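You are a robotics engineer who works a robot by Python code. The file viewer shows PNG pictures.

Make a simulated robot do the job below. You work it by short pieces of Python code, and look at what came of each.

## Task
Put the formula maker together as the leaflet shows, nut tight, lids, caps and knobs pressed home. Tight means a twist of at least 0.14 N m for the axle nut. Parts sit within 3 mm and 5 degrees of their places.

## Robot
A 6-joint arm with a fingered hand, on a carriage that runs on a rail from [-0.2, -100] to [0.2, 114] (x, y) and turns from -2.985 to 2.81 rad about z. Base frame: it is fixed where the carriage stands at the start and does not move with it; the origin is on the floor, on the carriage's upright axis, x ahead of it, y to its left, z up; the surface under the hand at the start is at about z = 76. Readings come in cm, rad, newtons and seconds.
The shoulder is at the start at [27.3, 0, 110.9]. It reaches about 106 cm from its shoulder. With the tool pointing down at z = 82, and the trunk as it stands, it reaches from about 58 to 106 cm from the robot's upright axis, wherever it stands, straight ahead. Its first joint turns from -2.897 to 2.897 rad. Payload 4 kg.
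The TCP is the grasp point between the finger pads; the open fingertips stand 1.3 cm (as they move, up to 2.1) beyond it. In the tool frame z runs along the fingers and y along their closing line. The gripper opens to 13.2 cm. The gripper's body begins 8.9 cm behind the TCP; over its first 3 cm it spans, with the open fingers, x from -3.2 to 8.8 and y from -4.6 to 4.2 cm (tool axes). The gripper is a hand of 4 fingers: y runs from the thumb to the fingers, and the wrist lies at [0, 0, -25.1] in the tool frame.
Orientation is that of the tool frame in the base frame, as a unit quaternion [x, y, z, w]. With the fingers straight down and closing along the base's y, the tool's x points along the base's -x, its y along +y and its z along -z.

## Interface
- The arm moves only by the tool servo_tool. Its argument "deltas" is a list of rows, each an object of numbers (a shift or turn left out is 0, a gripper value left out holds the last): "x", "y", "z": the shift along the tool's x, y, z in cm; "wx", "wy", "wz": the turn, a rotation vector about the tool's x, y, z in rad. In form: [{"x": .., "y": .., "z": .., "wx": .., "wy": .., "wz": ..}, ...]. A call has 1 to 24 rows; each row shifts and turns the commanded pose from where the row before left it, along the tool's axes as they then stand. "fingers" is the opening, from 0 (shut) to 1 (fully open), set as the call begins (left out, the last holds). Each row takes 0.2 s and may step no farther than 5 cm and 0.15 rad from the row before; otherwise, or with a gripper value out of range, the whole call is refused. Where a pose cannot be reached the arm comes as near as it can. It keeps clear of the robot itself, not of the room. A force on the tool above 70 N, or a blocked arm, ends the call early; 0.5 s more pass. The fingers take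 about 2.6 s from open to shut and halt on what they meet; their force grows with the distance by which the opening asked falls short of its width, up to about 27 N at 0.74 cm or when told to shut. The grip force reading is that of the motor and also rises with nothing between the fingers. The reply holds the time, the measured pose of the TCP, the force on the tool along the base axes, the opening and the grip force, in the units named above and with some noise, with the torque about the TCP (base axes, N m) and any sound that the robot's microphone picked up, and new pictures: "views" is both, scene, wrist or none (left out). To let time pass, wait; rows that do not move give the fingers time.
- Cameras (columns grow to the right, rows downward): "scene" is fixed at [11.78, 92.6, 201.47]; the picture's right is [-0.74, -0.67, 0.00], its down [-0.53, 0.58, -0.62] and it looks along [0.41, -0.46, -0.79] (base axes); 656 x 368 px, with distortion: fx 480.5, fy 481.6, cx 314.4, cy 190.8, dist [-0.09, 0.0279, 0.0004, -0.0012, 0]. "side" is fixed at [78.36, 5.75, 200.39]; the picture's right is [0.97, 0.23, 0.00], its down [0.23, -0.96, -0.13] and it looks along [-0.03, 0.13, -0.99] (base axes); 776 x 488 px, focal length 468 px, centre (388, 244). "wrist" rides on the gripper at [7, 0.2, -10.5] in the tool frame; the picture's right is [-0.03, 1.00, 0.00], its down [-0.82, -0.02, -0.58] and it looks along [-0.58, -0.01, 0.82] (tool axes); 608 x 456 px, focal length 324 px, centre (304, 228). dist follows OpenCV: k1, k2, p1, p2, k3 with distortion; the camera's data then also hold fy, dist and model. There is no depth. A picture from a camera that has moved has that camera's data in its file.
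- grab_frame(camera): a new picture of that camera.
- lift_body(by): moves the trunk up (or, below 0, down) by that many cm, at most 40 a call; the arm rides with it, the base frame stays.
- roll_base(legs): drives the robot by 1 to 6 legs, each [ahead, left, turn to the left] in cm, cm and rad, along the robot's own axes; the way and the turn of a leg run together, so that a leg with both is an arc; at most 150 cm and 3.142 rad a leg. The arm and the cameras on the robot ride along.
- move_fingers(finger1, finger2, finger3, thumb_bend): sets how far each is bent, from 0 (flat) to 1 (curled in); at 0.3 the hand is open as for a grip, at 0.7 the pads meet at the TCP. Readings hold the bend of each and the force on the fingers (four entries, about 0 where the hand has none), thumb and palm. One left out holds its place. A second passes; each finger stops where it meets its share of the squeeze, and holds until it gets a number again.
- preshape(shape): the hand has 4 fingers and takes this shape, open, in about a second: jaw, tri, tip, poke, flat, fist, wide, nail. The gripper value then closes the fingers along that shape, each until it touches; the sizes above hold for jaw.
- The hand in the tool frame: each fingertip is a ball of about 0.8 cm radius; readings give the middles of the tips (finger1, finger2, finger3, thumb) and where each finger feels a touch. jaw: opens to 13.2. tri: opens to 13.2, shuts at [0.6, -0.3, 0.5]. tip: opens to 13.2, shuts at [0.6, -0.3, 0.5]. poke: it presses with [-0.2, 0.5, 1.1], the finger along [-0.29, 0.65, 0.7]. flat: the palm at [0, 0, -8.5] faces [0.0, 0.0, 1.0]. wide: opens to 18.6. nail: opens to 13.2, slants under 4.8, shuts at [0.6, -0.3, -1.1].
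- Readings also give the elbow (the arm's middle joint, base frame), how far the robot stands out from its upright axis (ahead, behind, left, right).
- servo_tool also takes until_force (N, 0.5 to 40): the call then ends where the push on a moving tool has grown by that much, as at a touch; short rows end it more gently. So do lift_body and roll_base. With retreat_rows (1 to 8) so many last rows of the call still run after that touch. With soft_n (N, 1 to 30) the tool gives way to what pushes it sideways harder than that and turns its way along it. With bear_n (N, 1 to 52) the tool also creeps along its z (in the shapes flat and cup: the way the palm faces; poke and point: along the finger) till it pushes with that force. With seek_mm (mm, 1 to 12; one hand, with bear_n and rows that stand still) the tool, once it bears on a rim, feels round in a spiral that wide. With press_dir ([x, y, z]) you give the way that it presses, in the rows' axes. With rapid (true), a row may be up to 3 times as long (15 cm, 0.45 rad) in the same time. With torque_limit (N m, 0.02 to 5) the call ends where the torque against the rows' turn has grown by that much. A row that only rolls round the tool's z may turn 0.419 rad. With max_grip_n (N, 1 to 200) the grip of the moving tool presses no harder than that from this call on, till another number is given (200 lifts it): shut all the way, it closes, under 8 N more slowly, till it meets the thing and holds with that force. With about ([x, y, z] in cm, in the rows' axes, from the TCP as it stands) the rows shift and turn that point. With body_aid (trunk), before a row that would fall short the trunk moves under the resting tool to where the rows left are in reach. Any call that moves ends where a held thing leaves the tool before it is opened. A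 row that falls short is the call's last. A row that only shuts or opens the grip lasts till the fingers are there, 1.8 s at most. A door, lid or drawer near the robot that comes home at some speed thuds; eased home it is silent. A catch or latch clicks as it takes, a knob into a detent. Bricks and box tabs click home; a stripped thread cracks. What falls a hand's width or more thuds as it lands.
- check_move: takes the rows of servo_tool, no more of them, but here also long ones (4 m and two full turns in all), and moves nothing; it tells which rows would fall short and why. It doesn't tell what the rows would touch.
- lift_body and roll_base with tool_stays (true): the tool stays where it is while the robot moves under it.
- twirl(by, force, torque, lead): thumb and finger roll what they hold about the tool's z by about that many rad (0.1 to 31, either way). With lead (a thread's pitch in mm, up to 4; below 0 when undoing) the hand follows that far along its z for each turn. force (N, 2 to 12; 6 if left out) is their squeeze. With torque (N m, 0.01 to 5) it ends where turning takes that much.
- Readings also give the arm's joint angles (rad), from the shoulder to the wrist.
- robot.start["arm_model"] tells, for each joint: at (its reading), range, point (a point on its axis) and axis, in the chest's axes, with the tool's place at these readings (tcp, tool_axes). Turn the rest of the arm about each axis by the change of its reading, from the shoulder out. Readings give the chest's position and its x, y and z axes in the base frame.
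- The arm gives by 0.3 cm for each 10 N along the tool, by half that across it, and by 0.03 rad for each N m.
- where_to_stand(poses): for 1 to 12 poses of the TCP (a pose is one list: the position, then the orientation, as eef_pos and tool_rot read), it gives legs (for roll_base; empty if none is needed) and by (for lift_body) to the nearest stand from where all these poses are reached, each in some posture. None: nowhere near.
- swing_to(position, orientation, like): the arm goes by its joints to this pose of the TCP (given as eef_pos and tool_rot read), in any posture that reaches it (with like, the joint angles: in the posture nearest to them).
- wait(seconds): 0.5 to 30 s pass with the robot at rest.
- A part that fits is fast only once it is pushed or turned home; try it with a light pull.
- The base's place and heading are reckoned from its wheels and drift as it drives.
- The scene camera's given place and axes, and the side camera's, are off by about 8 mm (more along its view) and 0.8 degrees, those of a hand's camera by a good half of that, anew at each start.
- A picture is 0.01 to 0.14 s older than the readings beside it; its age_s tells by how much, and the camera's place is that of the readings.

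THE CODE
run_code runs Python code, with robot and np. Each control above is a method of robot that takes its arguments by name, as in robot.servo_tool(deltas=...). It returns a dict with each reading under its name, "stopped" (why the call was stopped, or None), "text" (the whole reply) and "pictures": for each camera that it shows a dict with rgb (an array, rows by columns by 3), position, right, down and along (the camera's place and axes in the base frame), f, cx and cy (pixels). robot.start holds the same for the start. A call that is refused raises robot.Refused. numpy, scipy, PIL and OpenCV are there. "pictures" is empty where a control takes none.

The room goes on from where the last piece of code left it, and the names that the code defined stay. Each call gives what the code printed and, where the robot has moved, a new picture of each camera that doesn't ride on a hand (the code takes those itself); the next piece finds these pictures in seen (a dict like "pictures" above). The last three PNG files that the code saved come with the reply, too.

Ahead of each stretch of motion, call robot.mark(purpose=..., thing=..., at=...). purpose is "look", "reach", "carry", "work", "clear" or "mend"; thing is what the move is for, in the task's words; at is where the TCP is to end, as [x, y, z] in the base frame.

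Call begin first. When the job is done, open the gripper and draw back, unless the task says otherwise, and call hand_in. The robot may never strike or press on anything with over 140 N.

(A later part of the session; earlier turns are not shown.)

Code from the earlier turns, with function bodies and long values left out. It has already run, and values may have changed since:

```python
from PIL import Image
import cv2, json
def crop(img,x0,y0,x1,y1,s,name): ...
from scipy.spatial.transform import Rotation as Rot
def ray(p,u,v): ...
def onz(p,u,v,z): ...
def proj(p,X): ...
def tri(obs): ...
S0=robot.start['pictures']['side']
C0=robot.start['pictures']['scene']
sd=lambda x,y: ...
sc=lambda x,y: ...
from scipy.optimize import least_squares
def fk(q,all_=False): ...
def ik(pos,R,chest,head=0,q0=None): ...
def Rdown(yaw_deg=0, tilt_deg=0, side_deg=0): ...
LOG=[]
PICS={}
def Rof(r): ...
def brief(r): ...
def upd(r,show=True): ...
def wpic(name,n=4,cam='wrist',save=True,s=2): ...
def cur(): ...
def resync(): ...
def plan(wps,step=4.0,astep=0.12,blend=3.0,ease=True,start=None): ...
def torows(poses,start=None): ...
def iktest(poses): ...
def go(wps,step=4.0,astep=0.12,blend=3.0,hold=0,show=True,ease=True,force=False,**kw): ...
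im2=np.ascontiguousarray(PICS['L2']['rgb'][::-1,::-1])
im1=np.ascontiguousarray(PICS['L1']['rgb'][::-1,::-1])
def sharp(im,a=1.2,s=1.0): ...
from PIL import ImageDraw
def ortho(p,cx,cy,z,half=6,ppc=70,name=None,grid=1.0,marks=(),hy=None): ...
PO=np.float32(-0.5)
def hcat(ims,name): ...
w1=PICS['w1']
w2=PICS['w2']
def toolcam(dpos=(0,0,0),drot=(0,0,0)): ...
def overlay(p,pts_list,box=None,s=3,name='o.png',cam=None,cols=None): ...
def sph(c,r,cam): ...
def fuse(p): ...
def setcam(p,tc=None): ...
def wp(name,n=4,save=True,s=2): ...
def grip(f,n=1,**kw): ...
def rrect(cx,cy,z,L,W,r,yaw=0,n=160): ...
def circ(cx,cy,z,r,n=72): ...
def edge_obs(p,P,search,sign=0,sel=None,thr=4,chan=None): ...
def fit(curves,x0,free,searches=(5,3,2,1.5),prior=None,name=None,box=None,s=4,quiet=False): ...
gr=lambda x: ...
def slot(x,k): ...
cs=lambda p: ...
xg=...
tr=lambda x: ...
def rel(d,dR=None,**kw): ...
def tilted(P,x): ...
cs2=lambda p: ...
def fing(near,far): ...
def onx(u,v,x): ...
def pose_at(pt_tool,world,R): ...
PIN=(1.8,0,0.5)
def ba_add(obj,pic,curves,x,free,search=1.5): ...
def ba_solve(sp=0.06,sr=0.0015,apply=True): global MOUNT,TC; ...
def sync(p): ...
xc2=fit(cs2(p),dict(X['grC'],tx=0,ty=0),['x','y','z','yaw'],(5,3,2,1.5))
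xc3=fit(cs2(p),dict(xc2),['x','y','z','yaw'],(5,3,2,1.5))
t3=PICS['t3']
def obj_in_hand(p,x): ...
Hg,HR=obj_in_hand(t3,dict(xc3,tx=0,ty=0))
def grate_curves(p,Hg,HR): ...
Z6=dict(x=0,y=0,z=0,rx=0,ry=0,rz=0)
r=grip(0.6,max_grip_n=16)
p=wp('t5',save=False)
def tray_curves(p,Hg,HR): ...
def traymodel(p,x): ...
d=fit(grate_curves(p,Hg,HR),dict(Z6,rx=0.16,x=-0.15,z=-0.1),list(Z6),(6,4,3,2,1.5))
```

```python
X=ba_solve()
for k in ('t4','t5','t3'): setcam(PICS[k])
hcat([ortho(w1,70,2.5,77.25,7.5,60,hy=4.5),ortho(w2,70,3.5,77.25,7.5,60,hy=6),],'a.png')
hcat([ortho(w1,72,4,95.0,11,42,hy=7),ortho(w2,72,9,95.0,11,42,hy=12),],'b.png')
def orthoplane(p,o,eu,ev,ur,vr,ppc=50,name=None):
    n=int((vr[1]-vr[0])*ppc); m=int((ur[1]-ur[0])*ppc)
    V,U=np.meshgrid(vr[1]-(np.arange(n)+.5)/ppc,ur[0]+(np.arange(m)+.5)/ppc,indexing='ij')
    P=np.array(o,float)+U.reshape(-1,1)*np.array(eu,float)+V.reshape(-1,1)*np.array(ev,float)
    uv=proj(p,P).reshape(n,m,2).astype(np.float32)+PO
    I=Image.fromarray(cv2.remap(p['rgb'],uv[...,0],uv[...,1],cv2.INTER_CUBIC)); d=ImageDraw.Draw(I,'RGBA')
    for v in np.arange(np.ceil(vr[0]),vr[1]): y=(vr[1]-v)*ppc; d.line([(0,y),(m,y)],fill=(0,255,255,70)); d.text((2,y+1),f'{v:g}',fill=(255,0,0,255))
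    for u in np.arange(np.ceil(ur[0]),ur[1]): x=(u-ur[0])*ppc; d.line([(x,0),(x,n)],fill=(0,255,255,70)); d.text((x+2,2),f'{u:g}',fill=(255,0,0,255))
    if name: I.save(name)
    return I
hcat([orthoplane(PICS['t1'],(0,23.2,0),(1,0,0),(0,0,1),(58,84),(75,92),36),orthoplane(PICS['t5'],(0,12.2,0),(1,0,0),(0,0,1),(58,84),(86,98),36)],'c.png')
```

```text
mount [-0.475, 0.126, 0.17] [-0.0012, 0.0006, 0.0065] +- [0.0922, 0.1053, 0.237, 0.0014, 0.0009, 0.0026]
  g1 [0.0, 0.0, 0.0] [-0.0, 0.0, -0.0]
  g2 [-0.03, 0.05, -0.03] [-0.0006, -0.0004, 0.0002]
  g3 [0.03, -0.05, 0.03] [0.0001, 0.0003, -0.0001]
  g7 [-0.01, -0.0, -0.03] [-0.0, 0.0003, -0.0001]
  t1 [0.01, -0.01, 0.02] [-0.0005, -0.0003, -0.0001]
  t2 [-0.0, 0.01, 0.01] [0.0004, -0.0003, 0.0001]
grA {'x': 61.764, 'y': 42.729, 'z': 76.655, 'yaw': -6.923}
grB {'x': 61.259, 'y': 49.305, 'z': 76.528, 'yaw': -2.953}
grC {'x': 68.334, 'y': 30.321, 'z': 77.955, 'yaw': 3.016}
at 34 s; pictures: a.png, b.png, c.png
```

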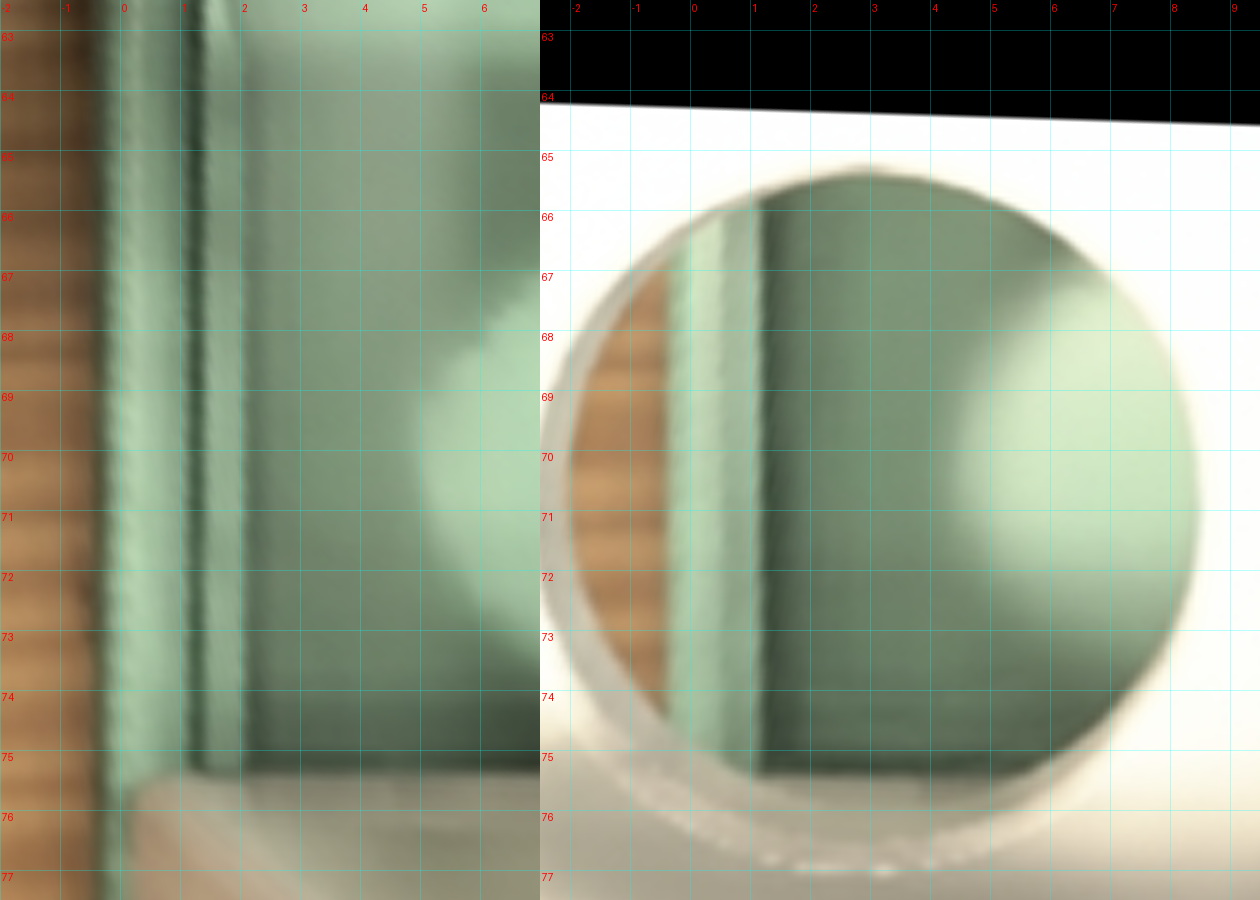

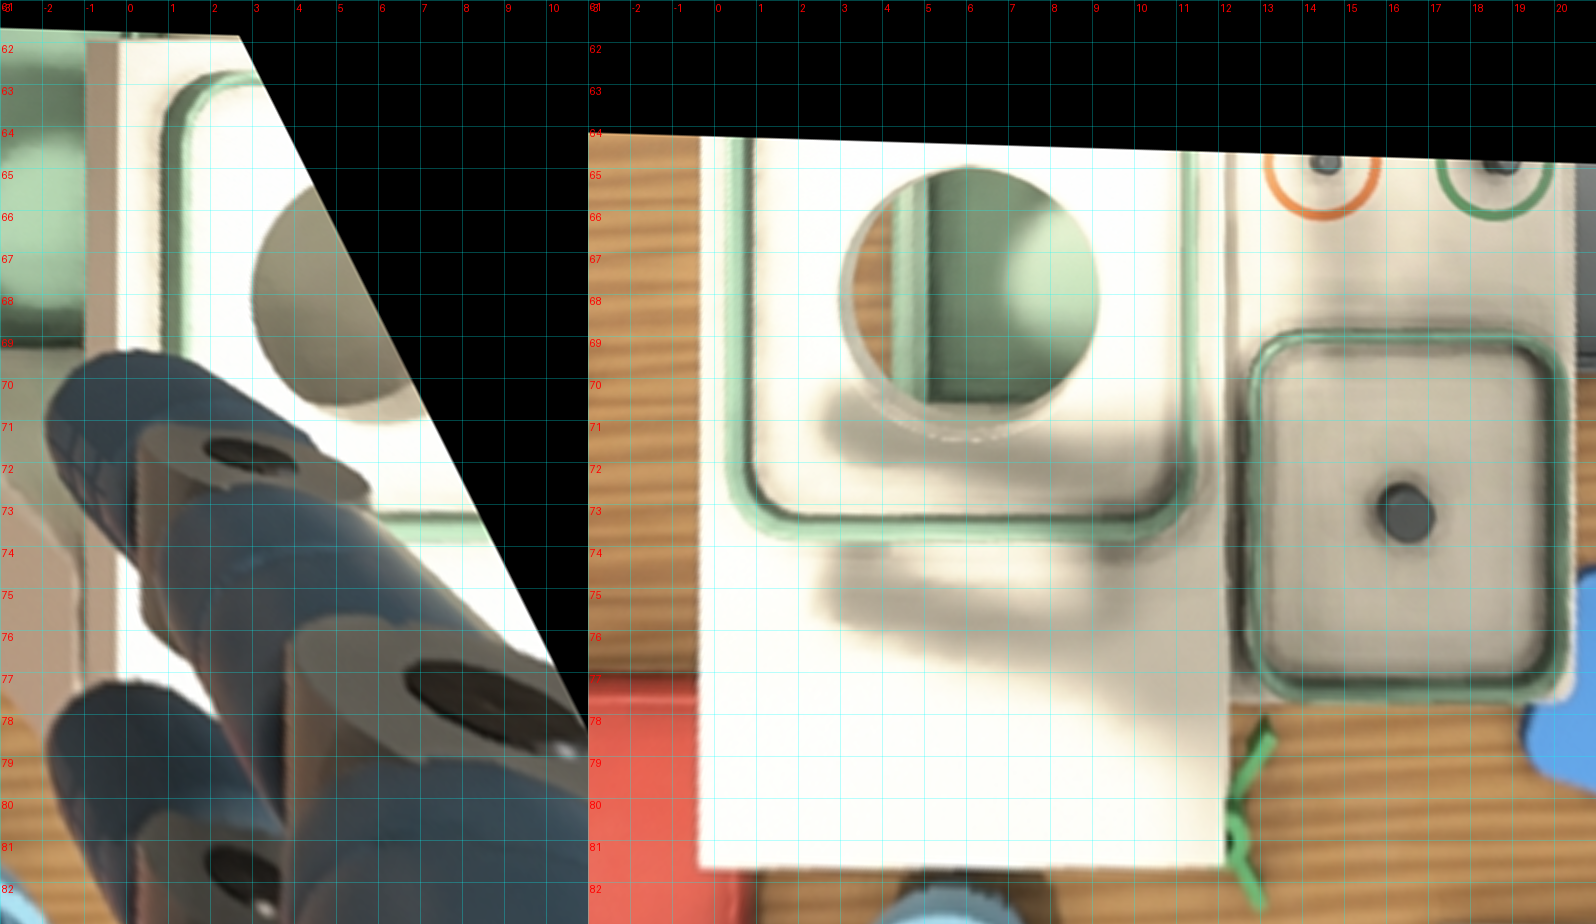

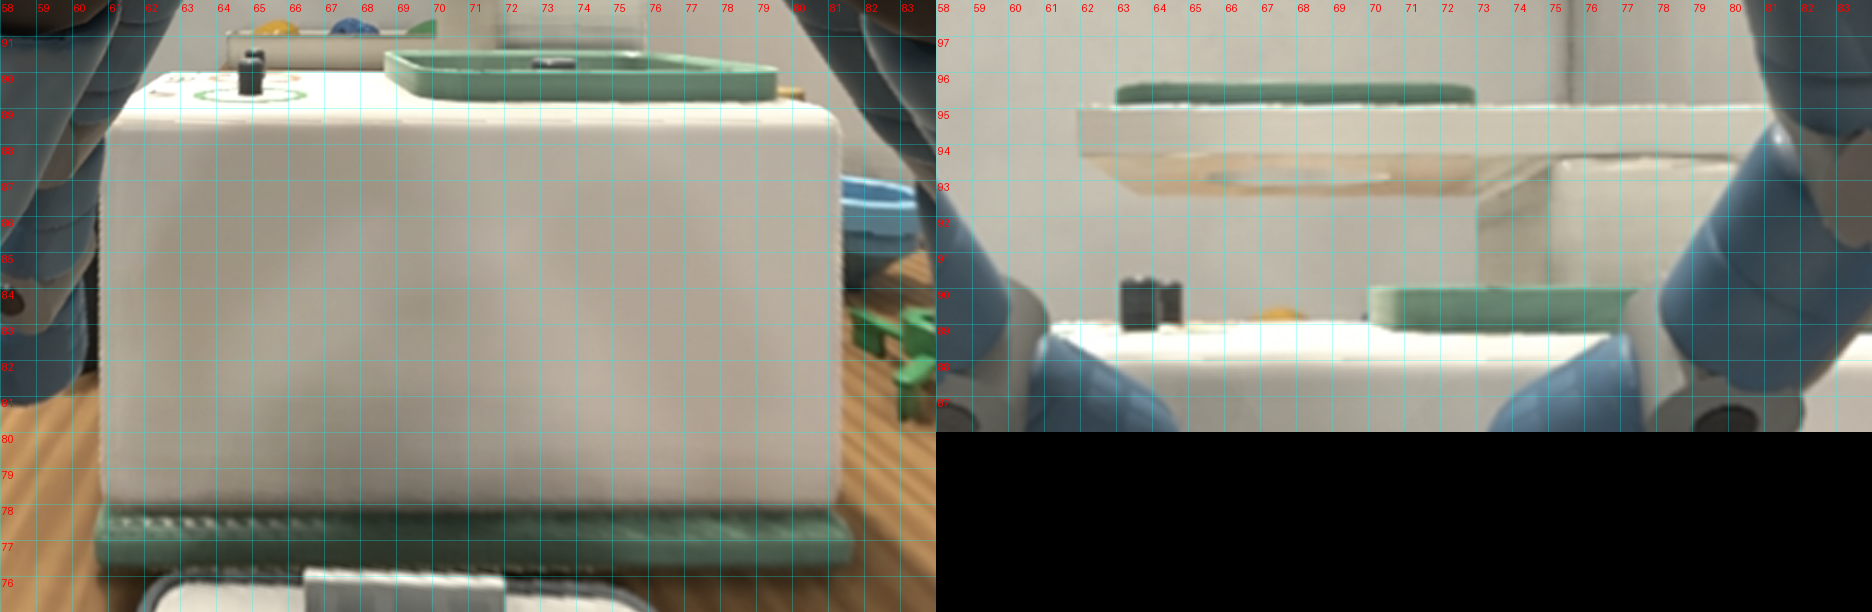

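```python
hcat([crop(sharp(im2,1.0,0.9),160,105,235,170,12,'a.png'),crop(sharp(im2,1.0,0.9),360,105,435,170,12,'a.png')],'a.png')
hcat([crop(sharp(im1,1.0,0.9),268,105,338,170,12,'b.png'),crop(sharp(im1,1.0,0.9),275,365,350,432,12,'b.png')],'b.png')
```

```text
at 34 s; pictures: a.png, b.png
```

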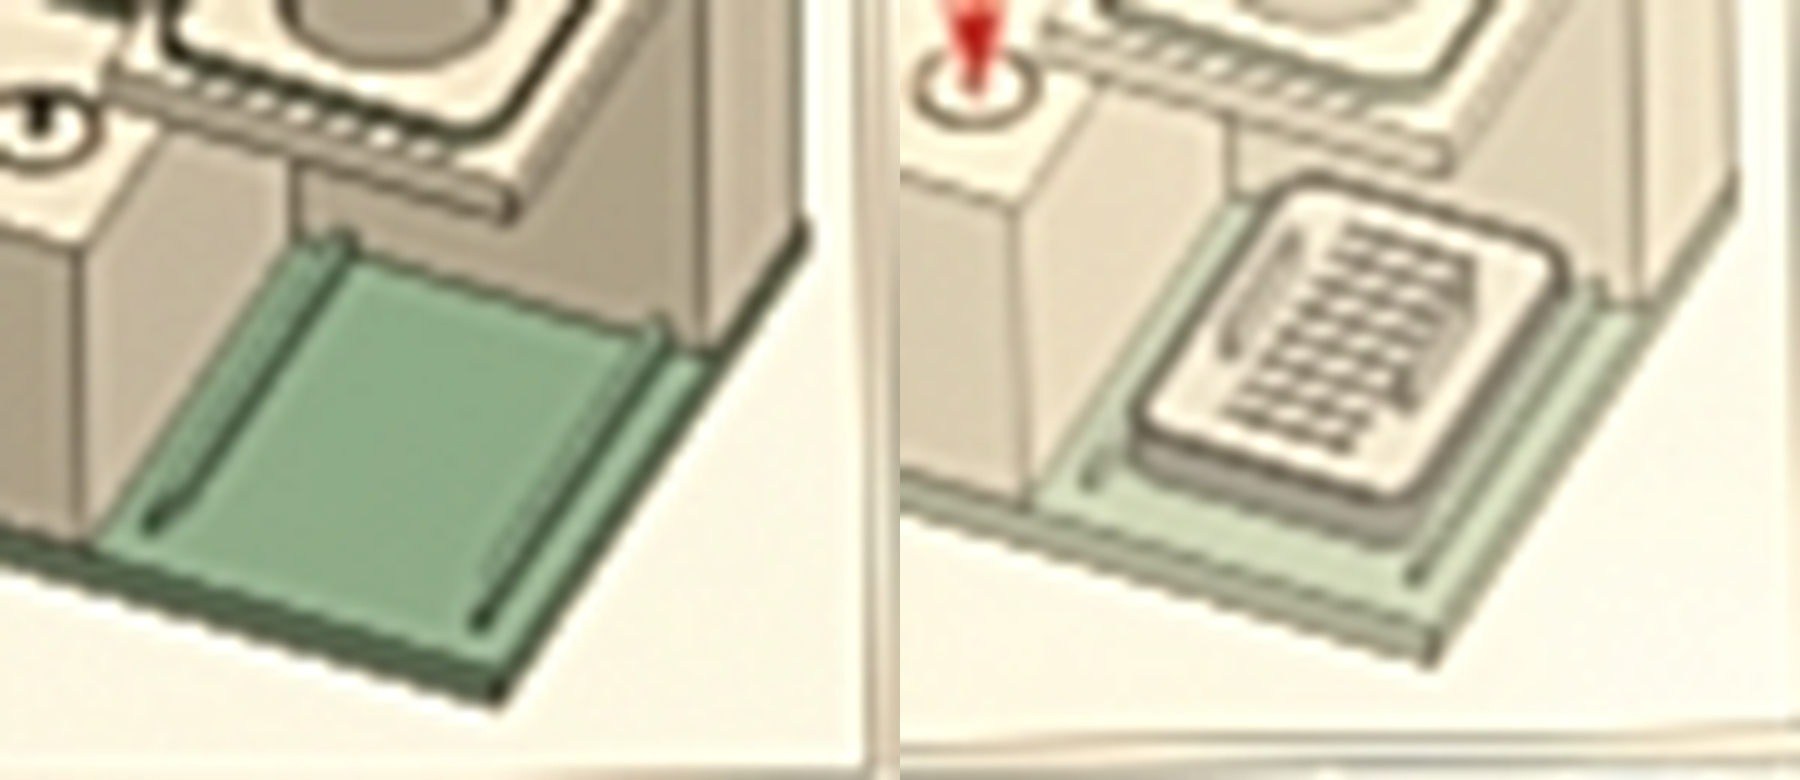

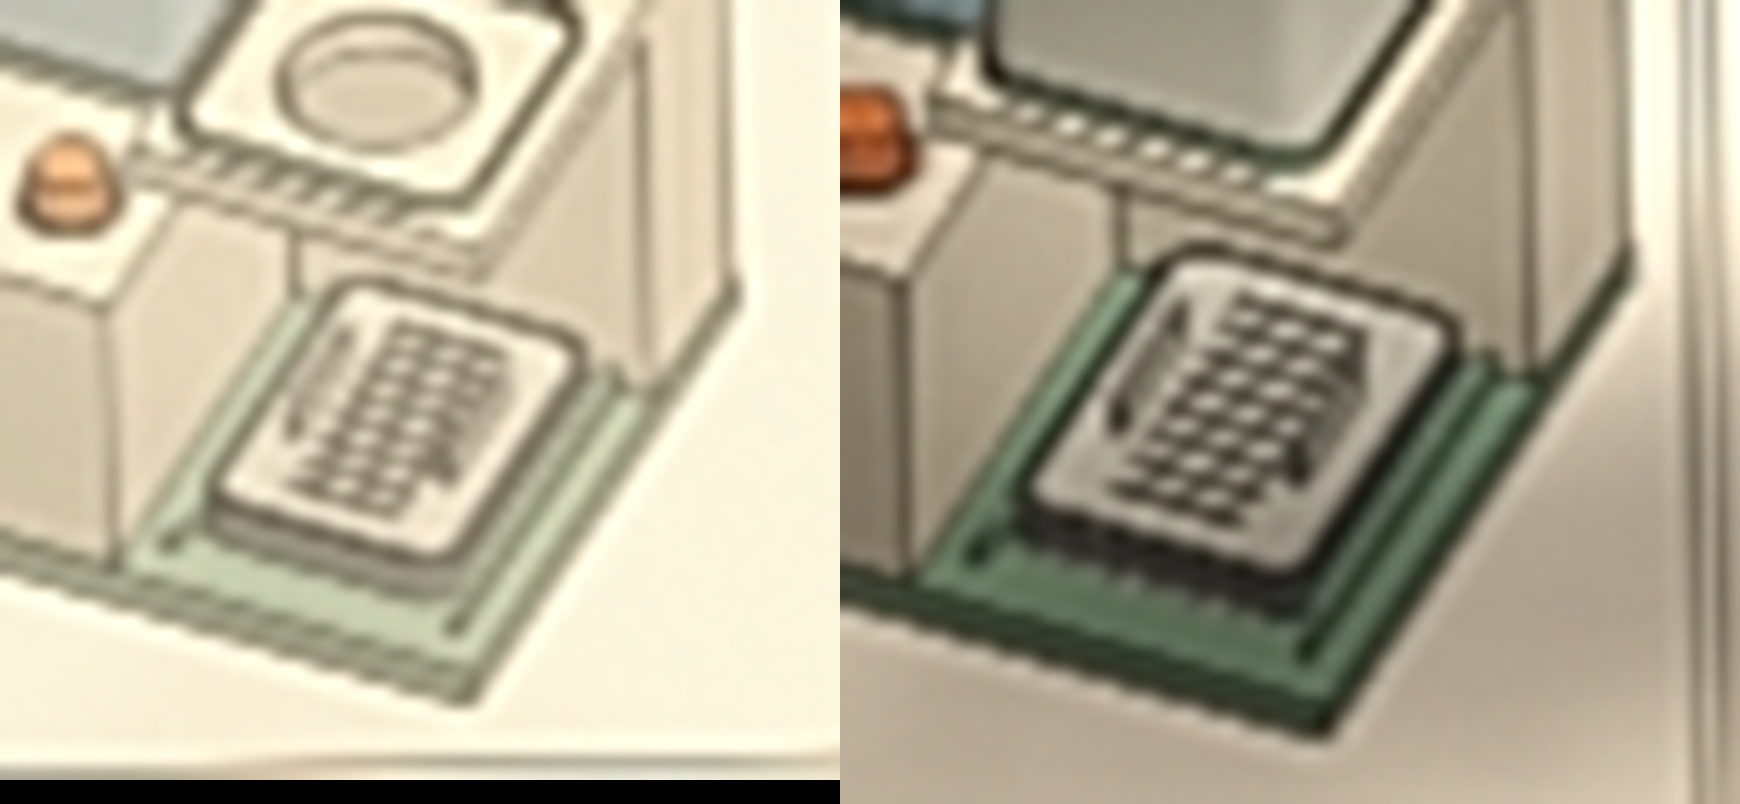

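```python
t5=PICS['t5']
Hg,HR=obj_in_hand(t3,dict(fit(cs2(t3),dict(xc3),['x','y','z','yaw'],(2,1.5)),tx=0,ty=0))
d=fit(grate_curves(t5,Hg,HR),d,list(Z6),(2,1.5))
Hg=Hg+HR@np.array([d['x'],d['y'],d['z']]); HR=HR@Rot.from_rotvec([d['rx'],d['ry'],d['rz']]).as_matrix()
def hand_for(objpos,objR,Hg,HR):
    R=objR@HR.T; return np.array(objpos,float)-R@Hg,R
# tray turned by 180 deg, its far (+y) side 5 deg down
Ro=Rot.from_euler('x',-5,degrees=True).as_matrix()@Rot.from_euler('z',180,degrees=True).as_matrix()
_,Rq=hand_for((0,0,0),Ro,Hg,HR); print(Rq, 'pinch rel. grate', Rq@(np.array(PIN)-Hg))
G=lambda x,y,z,R=None:pose_at(Hg,(x,y,z),Rq if R is None else R)
sync(t5)
path=[G(68.3,31,99,Rdown(-105,50)),G(68.5,14,102,Rdown(-180,51)),G(69,-6.3,100.5,Rdown(-255,51)),G(68.7,-6.3,89),G(67.0,-2.5,86)]
robot.mark(purpose='carry',thing='drip tray with grate',at=G(67,6.05,79.4)[0].tolist())
r=go(path,step=3.0,astep=0.12,blend=[5,8,3,2])
p=wp('t6'); print(r['fingertips'])
d=fit(grate_curves(p,Hg,HR),Z6,list(Z6),(4,3,2,1.5))
```

```text
{'x': 68.399, 'y': 30.327, 'z': 77.909, 'yaw': 3.148} n [142, 38, 21, 0, 0, 0, 1, 22, 40] med 0.21
{'x': -0.021, 'y': -0.072, 'z': -0.216, 'rx': 0.216, 'ry': -0.02, 'rz': -0.015} n [132, 39, 22, 23, 38] med 0.2
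[[ 0.03 -1.    0.  ]
 [-0.63 -0.02  0.78]
 [-0.78 -0.02 -0.63]] pinch rel. grate [ 0.1  -0.4  -0.45]
t=41.1 pos=[68.68, -5.4, 91.4] z_ax=[-0.03, 0.78, -0.625] yaw=92.8 F=[-0.2, 0.4, 0.6] T=[0.01, 0.02, -0.03] gap=7.8 grip=0.0 ff=[0.1, 0.0, 0.1, 0.0, 0.0, 0.0] STOP:stopped in row 15: the held thing left the tool; the commanded pose is now the measured one
   | joints allow a turn about the tool's z of: [1.047, -4.887] | stopped in row 15: the held thing left the tool; the commanded pose is now the measured one
[[1.85, 4.69, 0.56], [-1.79, 4.67, 0.49], [-1.78, -4.65, 0.56], [1.81, -4.64, 0.54]]
{'x': 0.063, 'y': -0.251, 'z': -0.034, 'rx': 0.037, 'ry': -0.012, 'rz': 0.081} n [23, 0, 1, 9, 6] med 0.22
at 41 s; pictures: scene, side, t6.png
```

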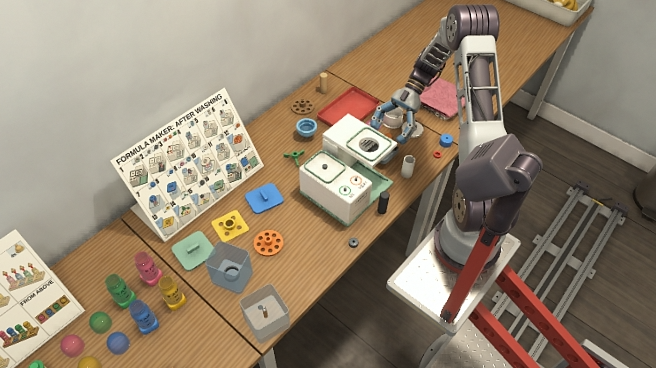

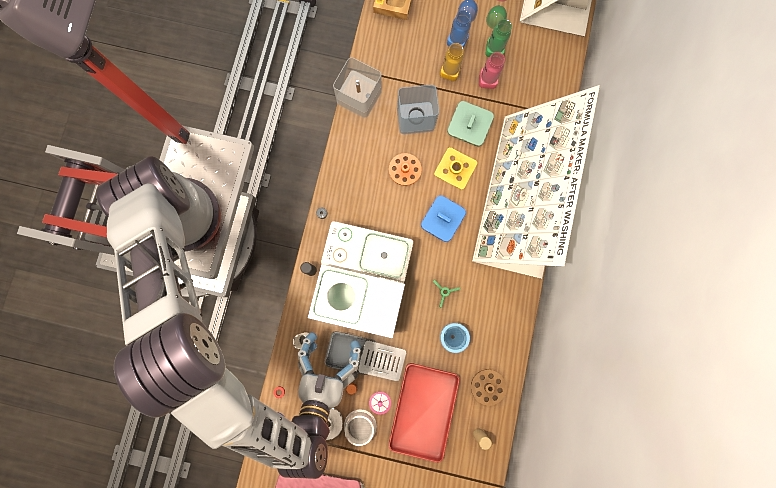

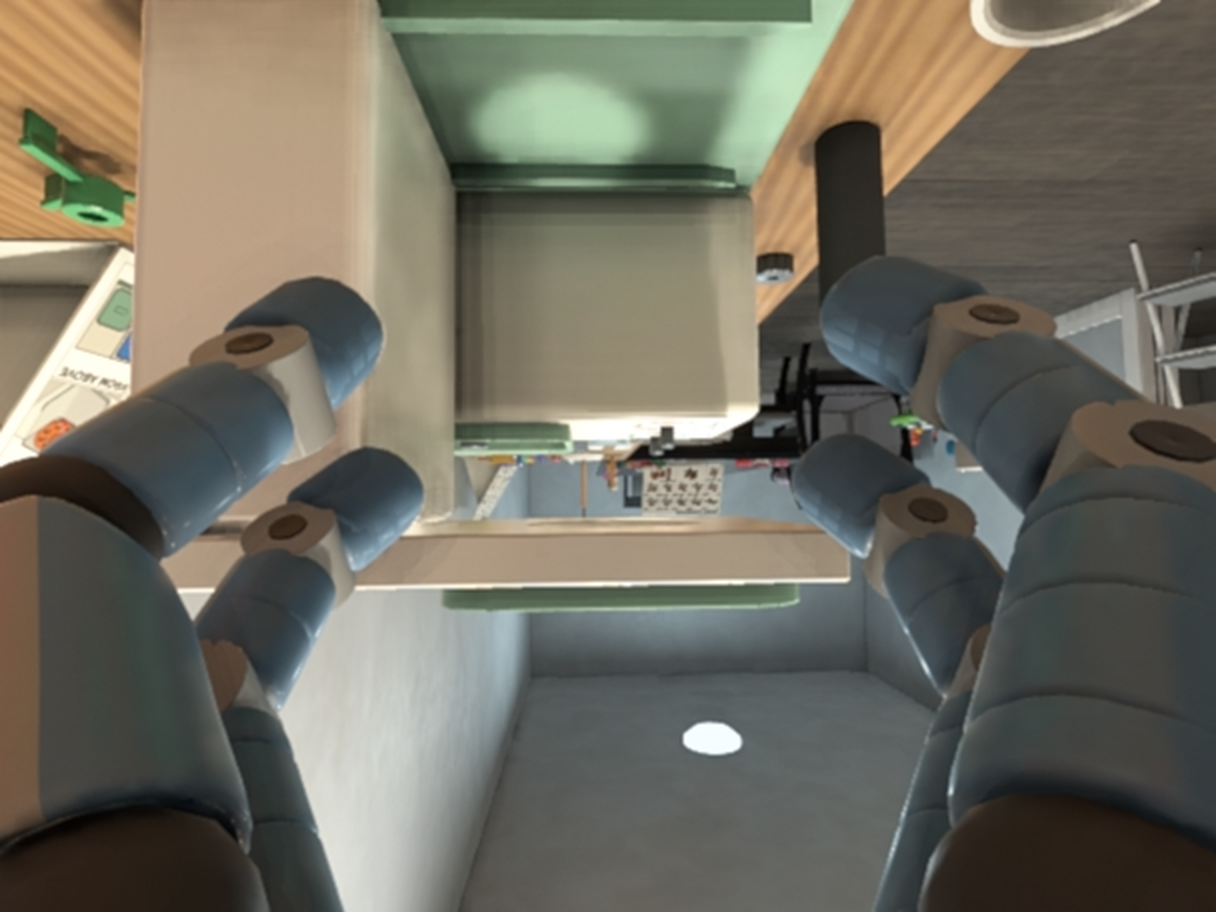

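```python
for l in LOG[-3:]: print(l['clock'],l['eef_pos'],l['contact_force'],l['finger forces'],l['text'].split('\n')[-1])
C5=wpic('C5',n=8,cam='scene',save=False); S5=wpic('S5',n=8,cam='side',save=False)
hcat([crop(sharp(S5['rgb'],.5),265,280,445,460,5,'a.png'),crop(sharp(S0['rgb'],.5),265,280,445,460,5,'a.png')],'a.png')
hcat([crop(sharp(C5['rgb'],.5),320,85,450,215,7,'b.png'),crop(sharp(C0['rgb'],.5),320,85,450,215,7,'b.png')],'b.png')
```

```text
33.6 [68.2, 31.39, 86.74] [-0.4, -0.1, -0.4] [20.6, 0.0, 0.0, 0.0, 20.4, 0.0] chest axes: [[1.0, 0.0001, 0.0], [-0.0001, 1.0, 0.0], [0.0, 0.0, 1.0]]
37.7 [68.3, 12.35, 102.97] [0.7, -0.1, 0.2] [18.4, 0.0, 0.1, 0.0, 18.3, 0.0] chest axes: [[1.0, 0.0001, 0.0], [-0.0001, 1.0, 0.0], [0.0, 0.0, 1.0]]
41.1 [68.68, -5.4, 91.4] [-0.2, 0.4, 0.6] [0.1, 0.0, 0.1, 0.0, 0.0, 0.0] stopped in row 15: the held thing left the tool; the commanded pose is now the measured one
at 41 s; pictures: a.png, b.png
```

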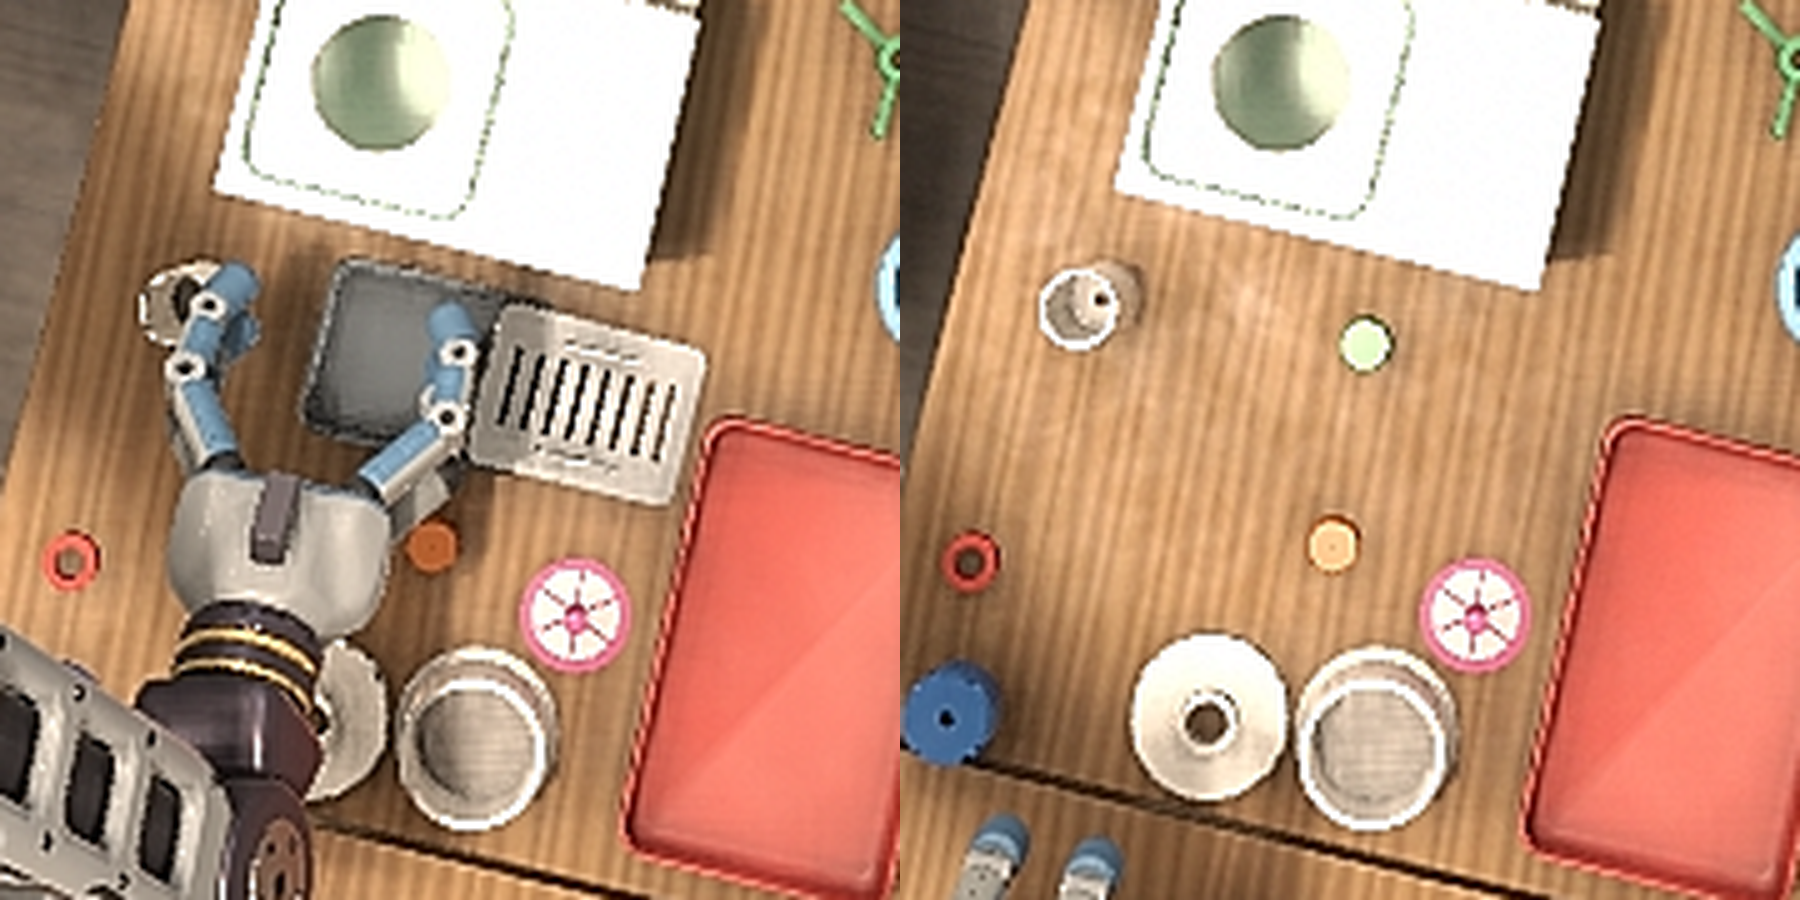

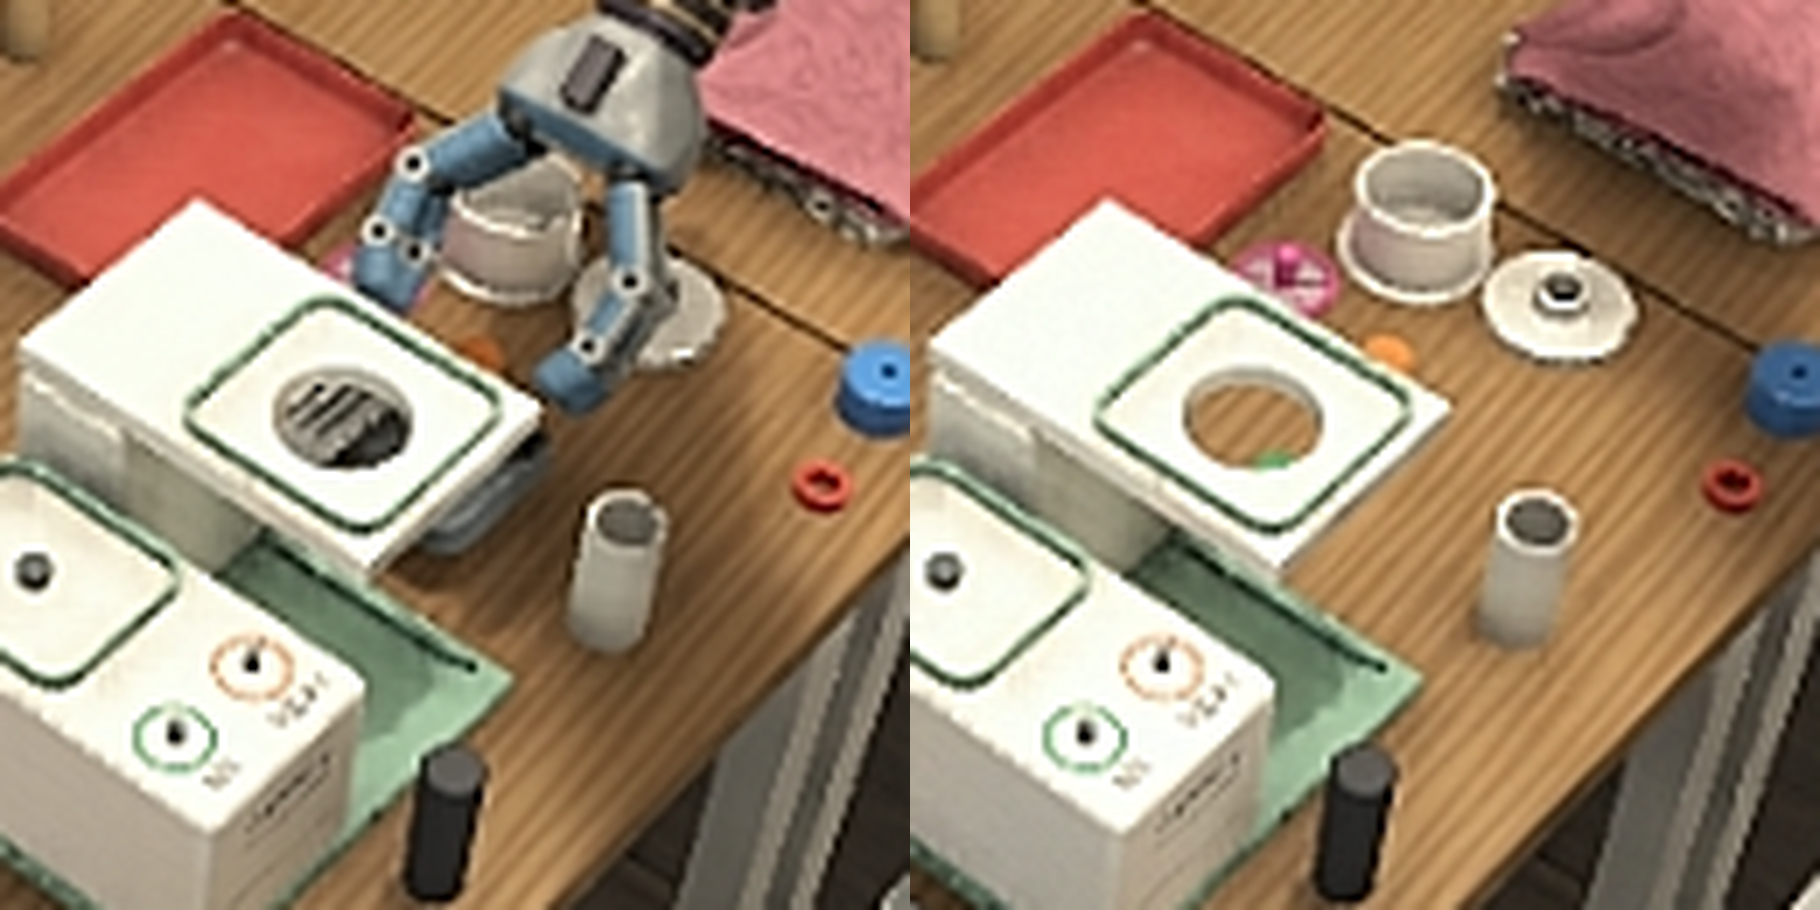

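```python
ZT=76.27
def hand_spheres(yt,fingers=(0,1,2,3)):
    S=[]
    yts=[yt]*4 if np.isscalar(yt) else yt
    for k,(sx,sy) in enumerate([(1,1),(-1,1),(-1,-1),(1,-1)]):
        if k not in fingers: continue
        y=yts[k]
        yd=np.interp(y,[.8,3.4,4.4,5.7,7.4],[2.7,4.8,5.5,6.25,6.9]); zd=np.interp(y,[.8,3.4,7.4],[-1.0,-1.45,-1.9])
        ym=np.interp(y,[.8,3.4,4.4,5.7,7.4],[4.5,5.5,5.8,5.9,5.8]); zm=np.interp(y,[.8,3.4,5.7],[-4.3,-4.85,-5.1])
        J=np.array([[y,.5,.8],[yd,zd,1.0],[ym,zm,1.1],[3.1,-8.8,1.15]])
        for a,b in zip(J[:-1],J[1:]):
            for t in np.linspace(0,1,4)[:-1]: c=a+(b-a)*t; S.append([1.8*sx,c[0]*sy,c[1],c[2]])
    for x in(-1.5,1.5):
        for y in(-2.9,0,2.9):
            for z in(-10.3,-12.8): S.append([x,y,z,1.85])
    for z in(-9.5,-11,-12.5): S.append([-3.5,0,z,0.8])
    for x in(4.5,6.2,7.6):
        for z in(-10.1,-11): S.append([x,0.1,z,1.3])
    for z in(-15,-17,-19,-21): S.append([0,0,z,3.7])
    S.append([0,0,-25,6.3])
    return np.array(S)
OBST={'table':('b',(51,118),(-110,130),(60,ZT)),
 'base':('b',(60.6,81.7),(-0.5,23.8),(ZT,77.7)),'body':('b',(60.8,81.4),(12.3,23.3),(ZT,89.2)),'head':('b',(61.9,81.6),(-0.4,12.3),(93.7,95.2)),'seat':('b',(62.7,73.6),(0.6,11.5),(95.2,95.9)),
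 'column':('b',(75.2,81.4),(-0.2,12.3),(ZT,94)),'tube':('c',(59.8,-6.7),1.7,84.1),'filter':('c',(57,11),1.2,84.3),'cup':('c',(78.8,-24.4),3.7,81.5),'cover':('c',(70.4,-25.7),3.8,78.6),
 'pink':('c',(82.3,-17.6),2.7,78.8),'oknob':('c',(74.5,-15.9),1.3,78.4),'redtray':('b',(85.5,99),(-25,-5),(ZT,78)),'bowl':('c',(97,2.8),3.7,81.7),
 'tank':('c',(74.5,58.8),6.5,86.3),'container':('c',(57.4,61.9),6.8,85),'bluecap':('c',(57.6,-28.4),2.2,79.2),'dowel':('c',(108.4,-19.3),1.5,86),'bottles':('b',(76,102),(68,100),(ZT,92))}
def sdist(P,o):
    if o[0]=='b':
        lo=np.array([a[0] for a in o[1:]]);hi=np.array([a[1] for a in o[1:]]); q=np.maximum(lo-P,P-hi)
    else:
        q=np.c_[np.linalg.norm(P[:,:2]-o[1],axis=1)-o[2],P[:,2]-o[3]]
    return np.linalg.norm(np.maximum(q,0),axis=1)+np.minimum(q.max(1),0)
def clear(poses,yt,held=None,lim=1.5,skip=(),S=None):
    S=hand_spheres(yt) if S is None else S
    if held is not None: S=np.vstack([S,held])
    best={}
    dense=[]
    for (a,Ra),(b,Rb) in zip([cur()]+poses[:-1],poses):
        dense+=[((a+b)/2,Rot.from_matrix([Ra,Rb]).mean().as_matrix()),(b,Rb)]
    for i,(t,R) in enumerate(dense):
        P=S[:,:3]@R.T+t
        for k,o in OBST.items():
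            if k in skip: continue
            d=sdist(P,o)-S[:,3]; j=d.argmin()
            if d[j]<best.get(k,(lim,))[0]: best[k]=(round(float(d[j]),2),i//2,np.round(S[j,:3],1).tolist())
        n=np.array([-0.866,0,0.5]); m=(P[:,1]>22)&(P[:,1]<66)&(P[:,2]<104)
        if m.any():
            d=((P-[98,0,76.5])@n-S[:,3])[m].min()
            if d<best.get('leaflet',(lim,))[0]: best['leaflet']=(round(float(d),2),i//2)
    print('clearance',len(poses),'rows',best); return best
t6=PICS['t6']; sync(t6)
path=[((72,-10,92),Rdown(-240,30)),((80,-9.5,90),Rdown(-180,0))]
b=clear(plan(path,blend=4),4.7)
if all(v[0]>0.8 for v in b.values()):
    robot.mark(purpose='mend',thing='drip tray grate',at=[80,-9.5,90])
    r=go(path,blend=4); p=wp('m1')
```

```text
clearance 16 rows {}
t=44.7 pos=[79.96, -9.36, 90.14] z_ax=[0.0, 0.0, -1.0] yaw=-179.9 F=[-0.2, 0.3, -1.8] T=[0.0, -0.01, -0.04] gap=7.81 grip=0.1 ff=[0.0, 0.0, 0.1, 0.0, 0.0, 0.1]
   | joints allow a turn about the tool's z of: [1.92, -4.014]
at 45 s; pictures: scene, side, m1.png
```

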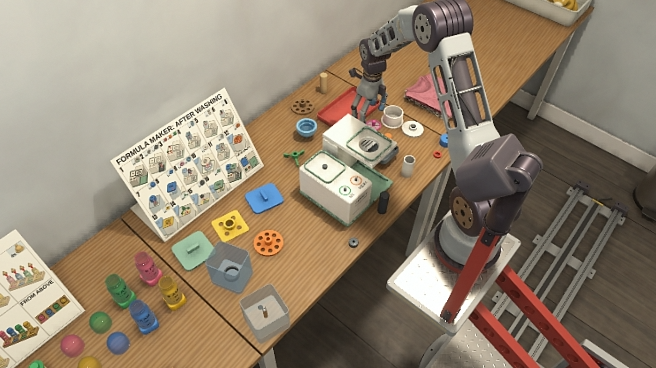

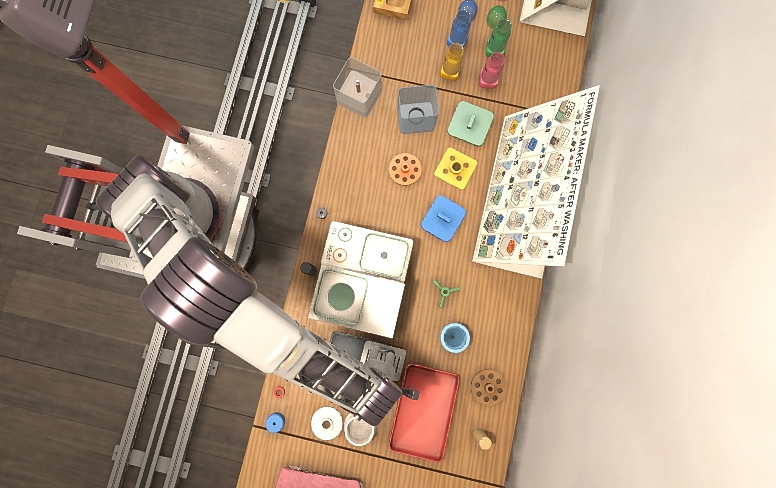

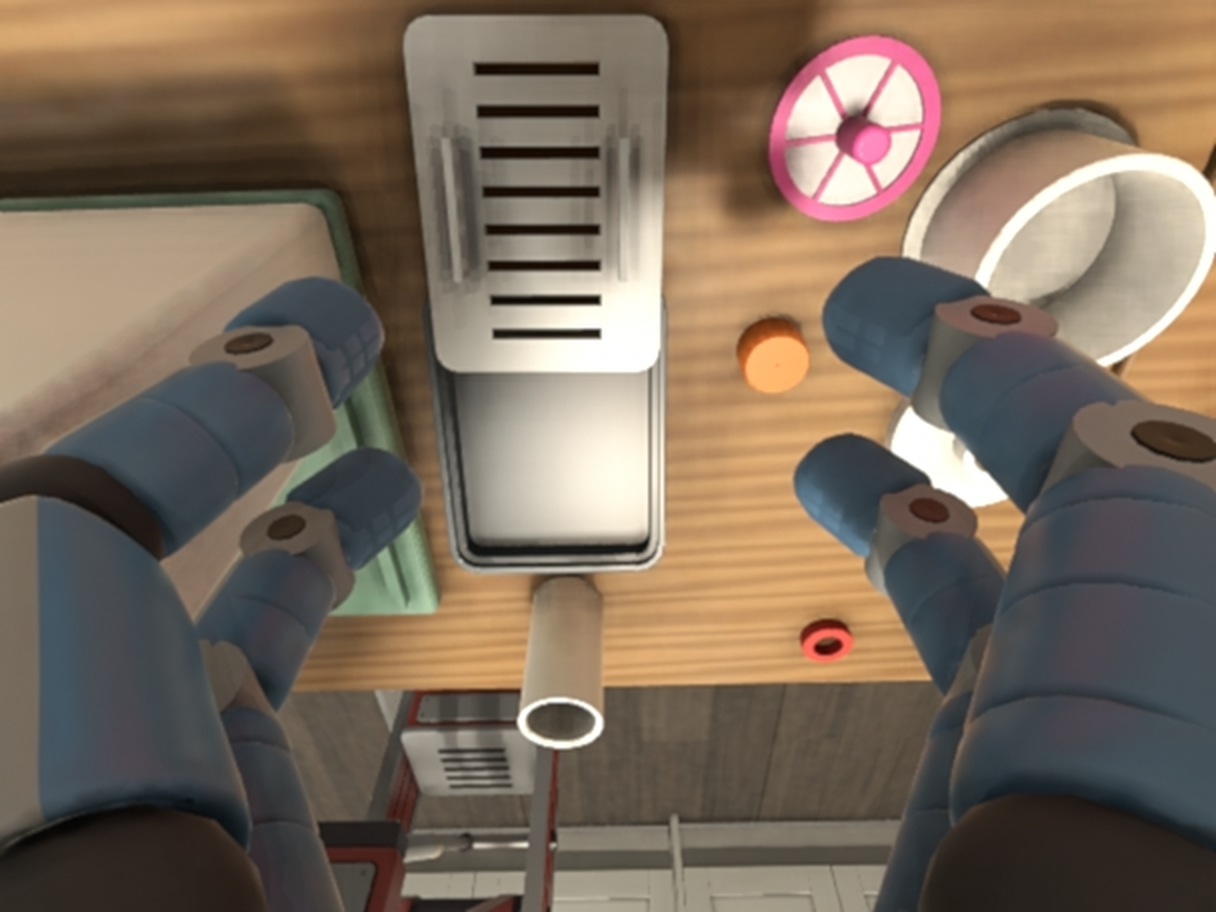

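```python
m1=PICS['m1']
def R6(x): return Rot.from_euler('xyz',[x['rx'],x['ry'],x['yaw']],degrees=True).as_matrix()
def T6(P,x): return P@R6(x).T+np.array([x['x'],x['y'],x['z']])
Z0=dict(xg,x=0,y=0,z=0,yaw=0)
def cs6(p,ks=range(8)): return [dict(p=p,f=lambda x:T6(gr(Z0),x),sign=-1)]+[dict(p=p,f=lambda x,k=k:T6(slot(Z0,k),x),sign=1) for k in ks]
def pnp(p,obj,uv,x0):
    K=['x','y','z','rx','ry','yaw']
    r=least_squares(lambda v:(proj(p,T6(np.array(obj,float),dict(zip(K,v))))-np.array(uv)).ravel(),[x0[k] for k in K]); print(r.x,np.abs(r.fun).max()); return dict(zip(K,r.x))
K6=['x','y','z','rx','ry','yaw']
xm=pnp(m1,[(4.2,1.97,0),(4.2,-1.97,0),(-4.2,1.97,0),(-4.2,-1.97,0),(5.6,0,0),(-5.6,0,0)],np.array([(474,69),(599,69),(493,334),(601,333),(536,15),(548,372)])/2,dict(x=80,y=-7,z=78,rx=0,ry=15,yaw=0))
xm=fit(cs6(m1),xm,K6,(3,2,1.5),name='a.png')
xtr=dict(x=72,y=-6.8,z=79.5,rx=0,ry=5,yaw=0)
trc=lambda x:T6(rrect(0,0,0,12,9,1.25),x)
xtr=pnp(m1,[(-6,0,0),(-4.75,4.5,0),(-4.75,-4.5,0),(3,4.5,0),(3,-4.5,0)],np.array([(557,574),(452,552),(665,548),(428,365),(667,365)])/2,xtr)
overlay(m1,[trc(xtr)],(190,120,360,310),5,'b.png')
```

```text
[80.72 -7.43 77.65  1.48 12.47 -1.64] 0.43102863227721855
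{'x': 80.74, 'y': -7.434, 'z': 77.747, 'rx': -0.012, 'ry': 12.558, 'yaw': -1.55} n [160, 40, 40, 40, 40, 40, 40, 40, 40] med 0.2
[72.45 -7.2  79.34 -0.89 15.08 -0.56] 1.1716574247085987
at 45 s; pictures: a.png, b.png
```

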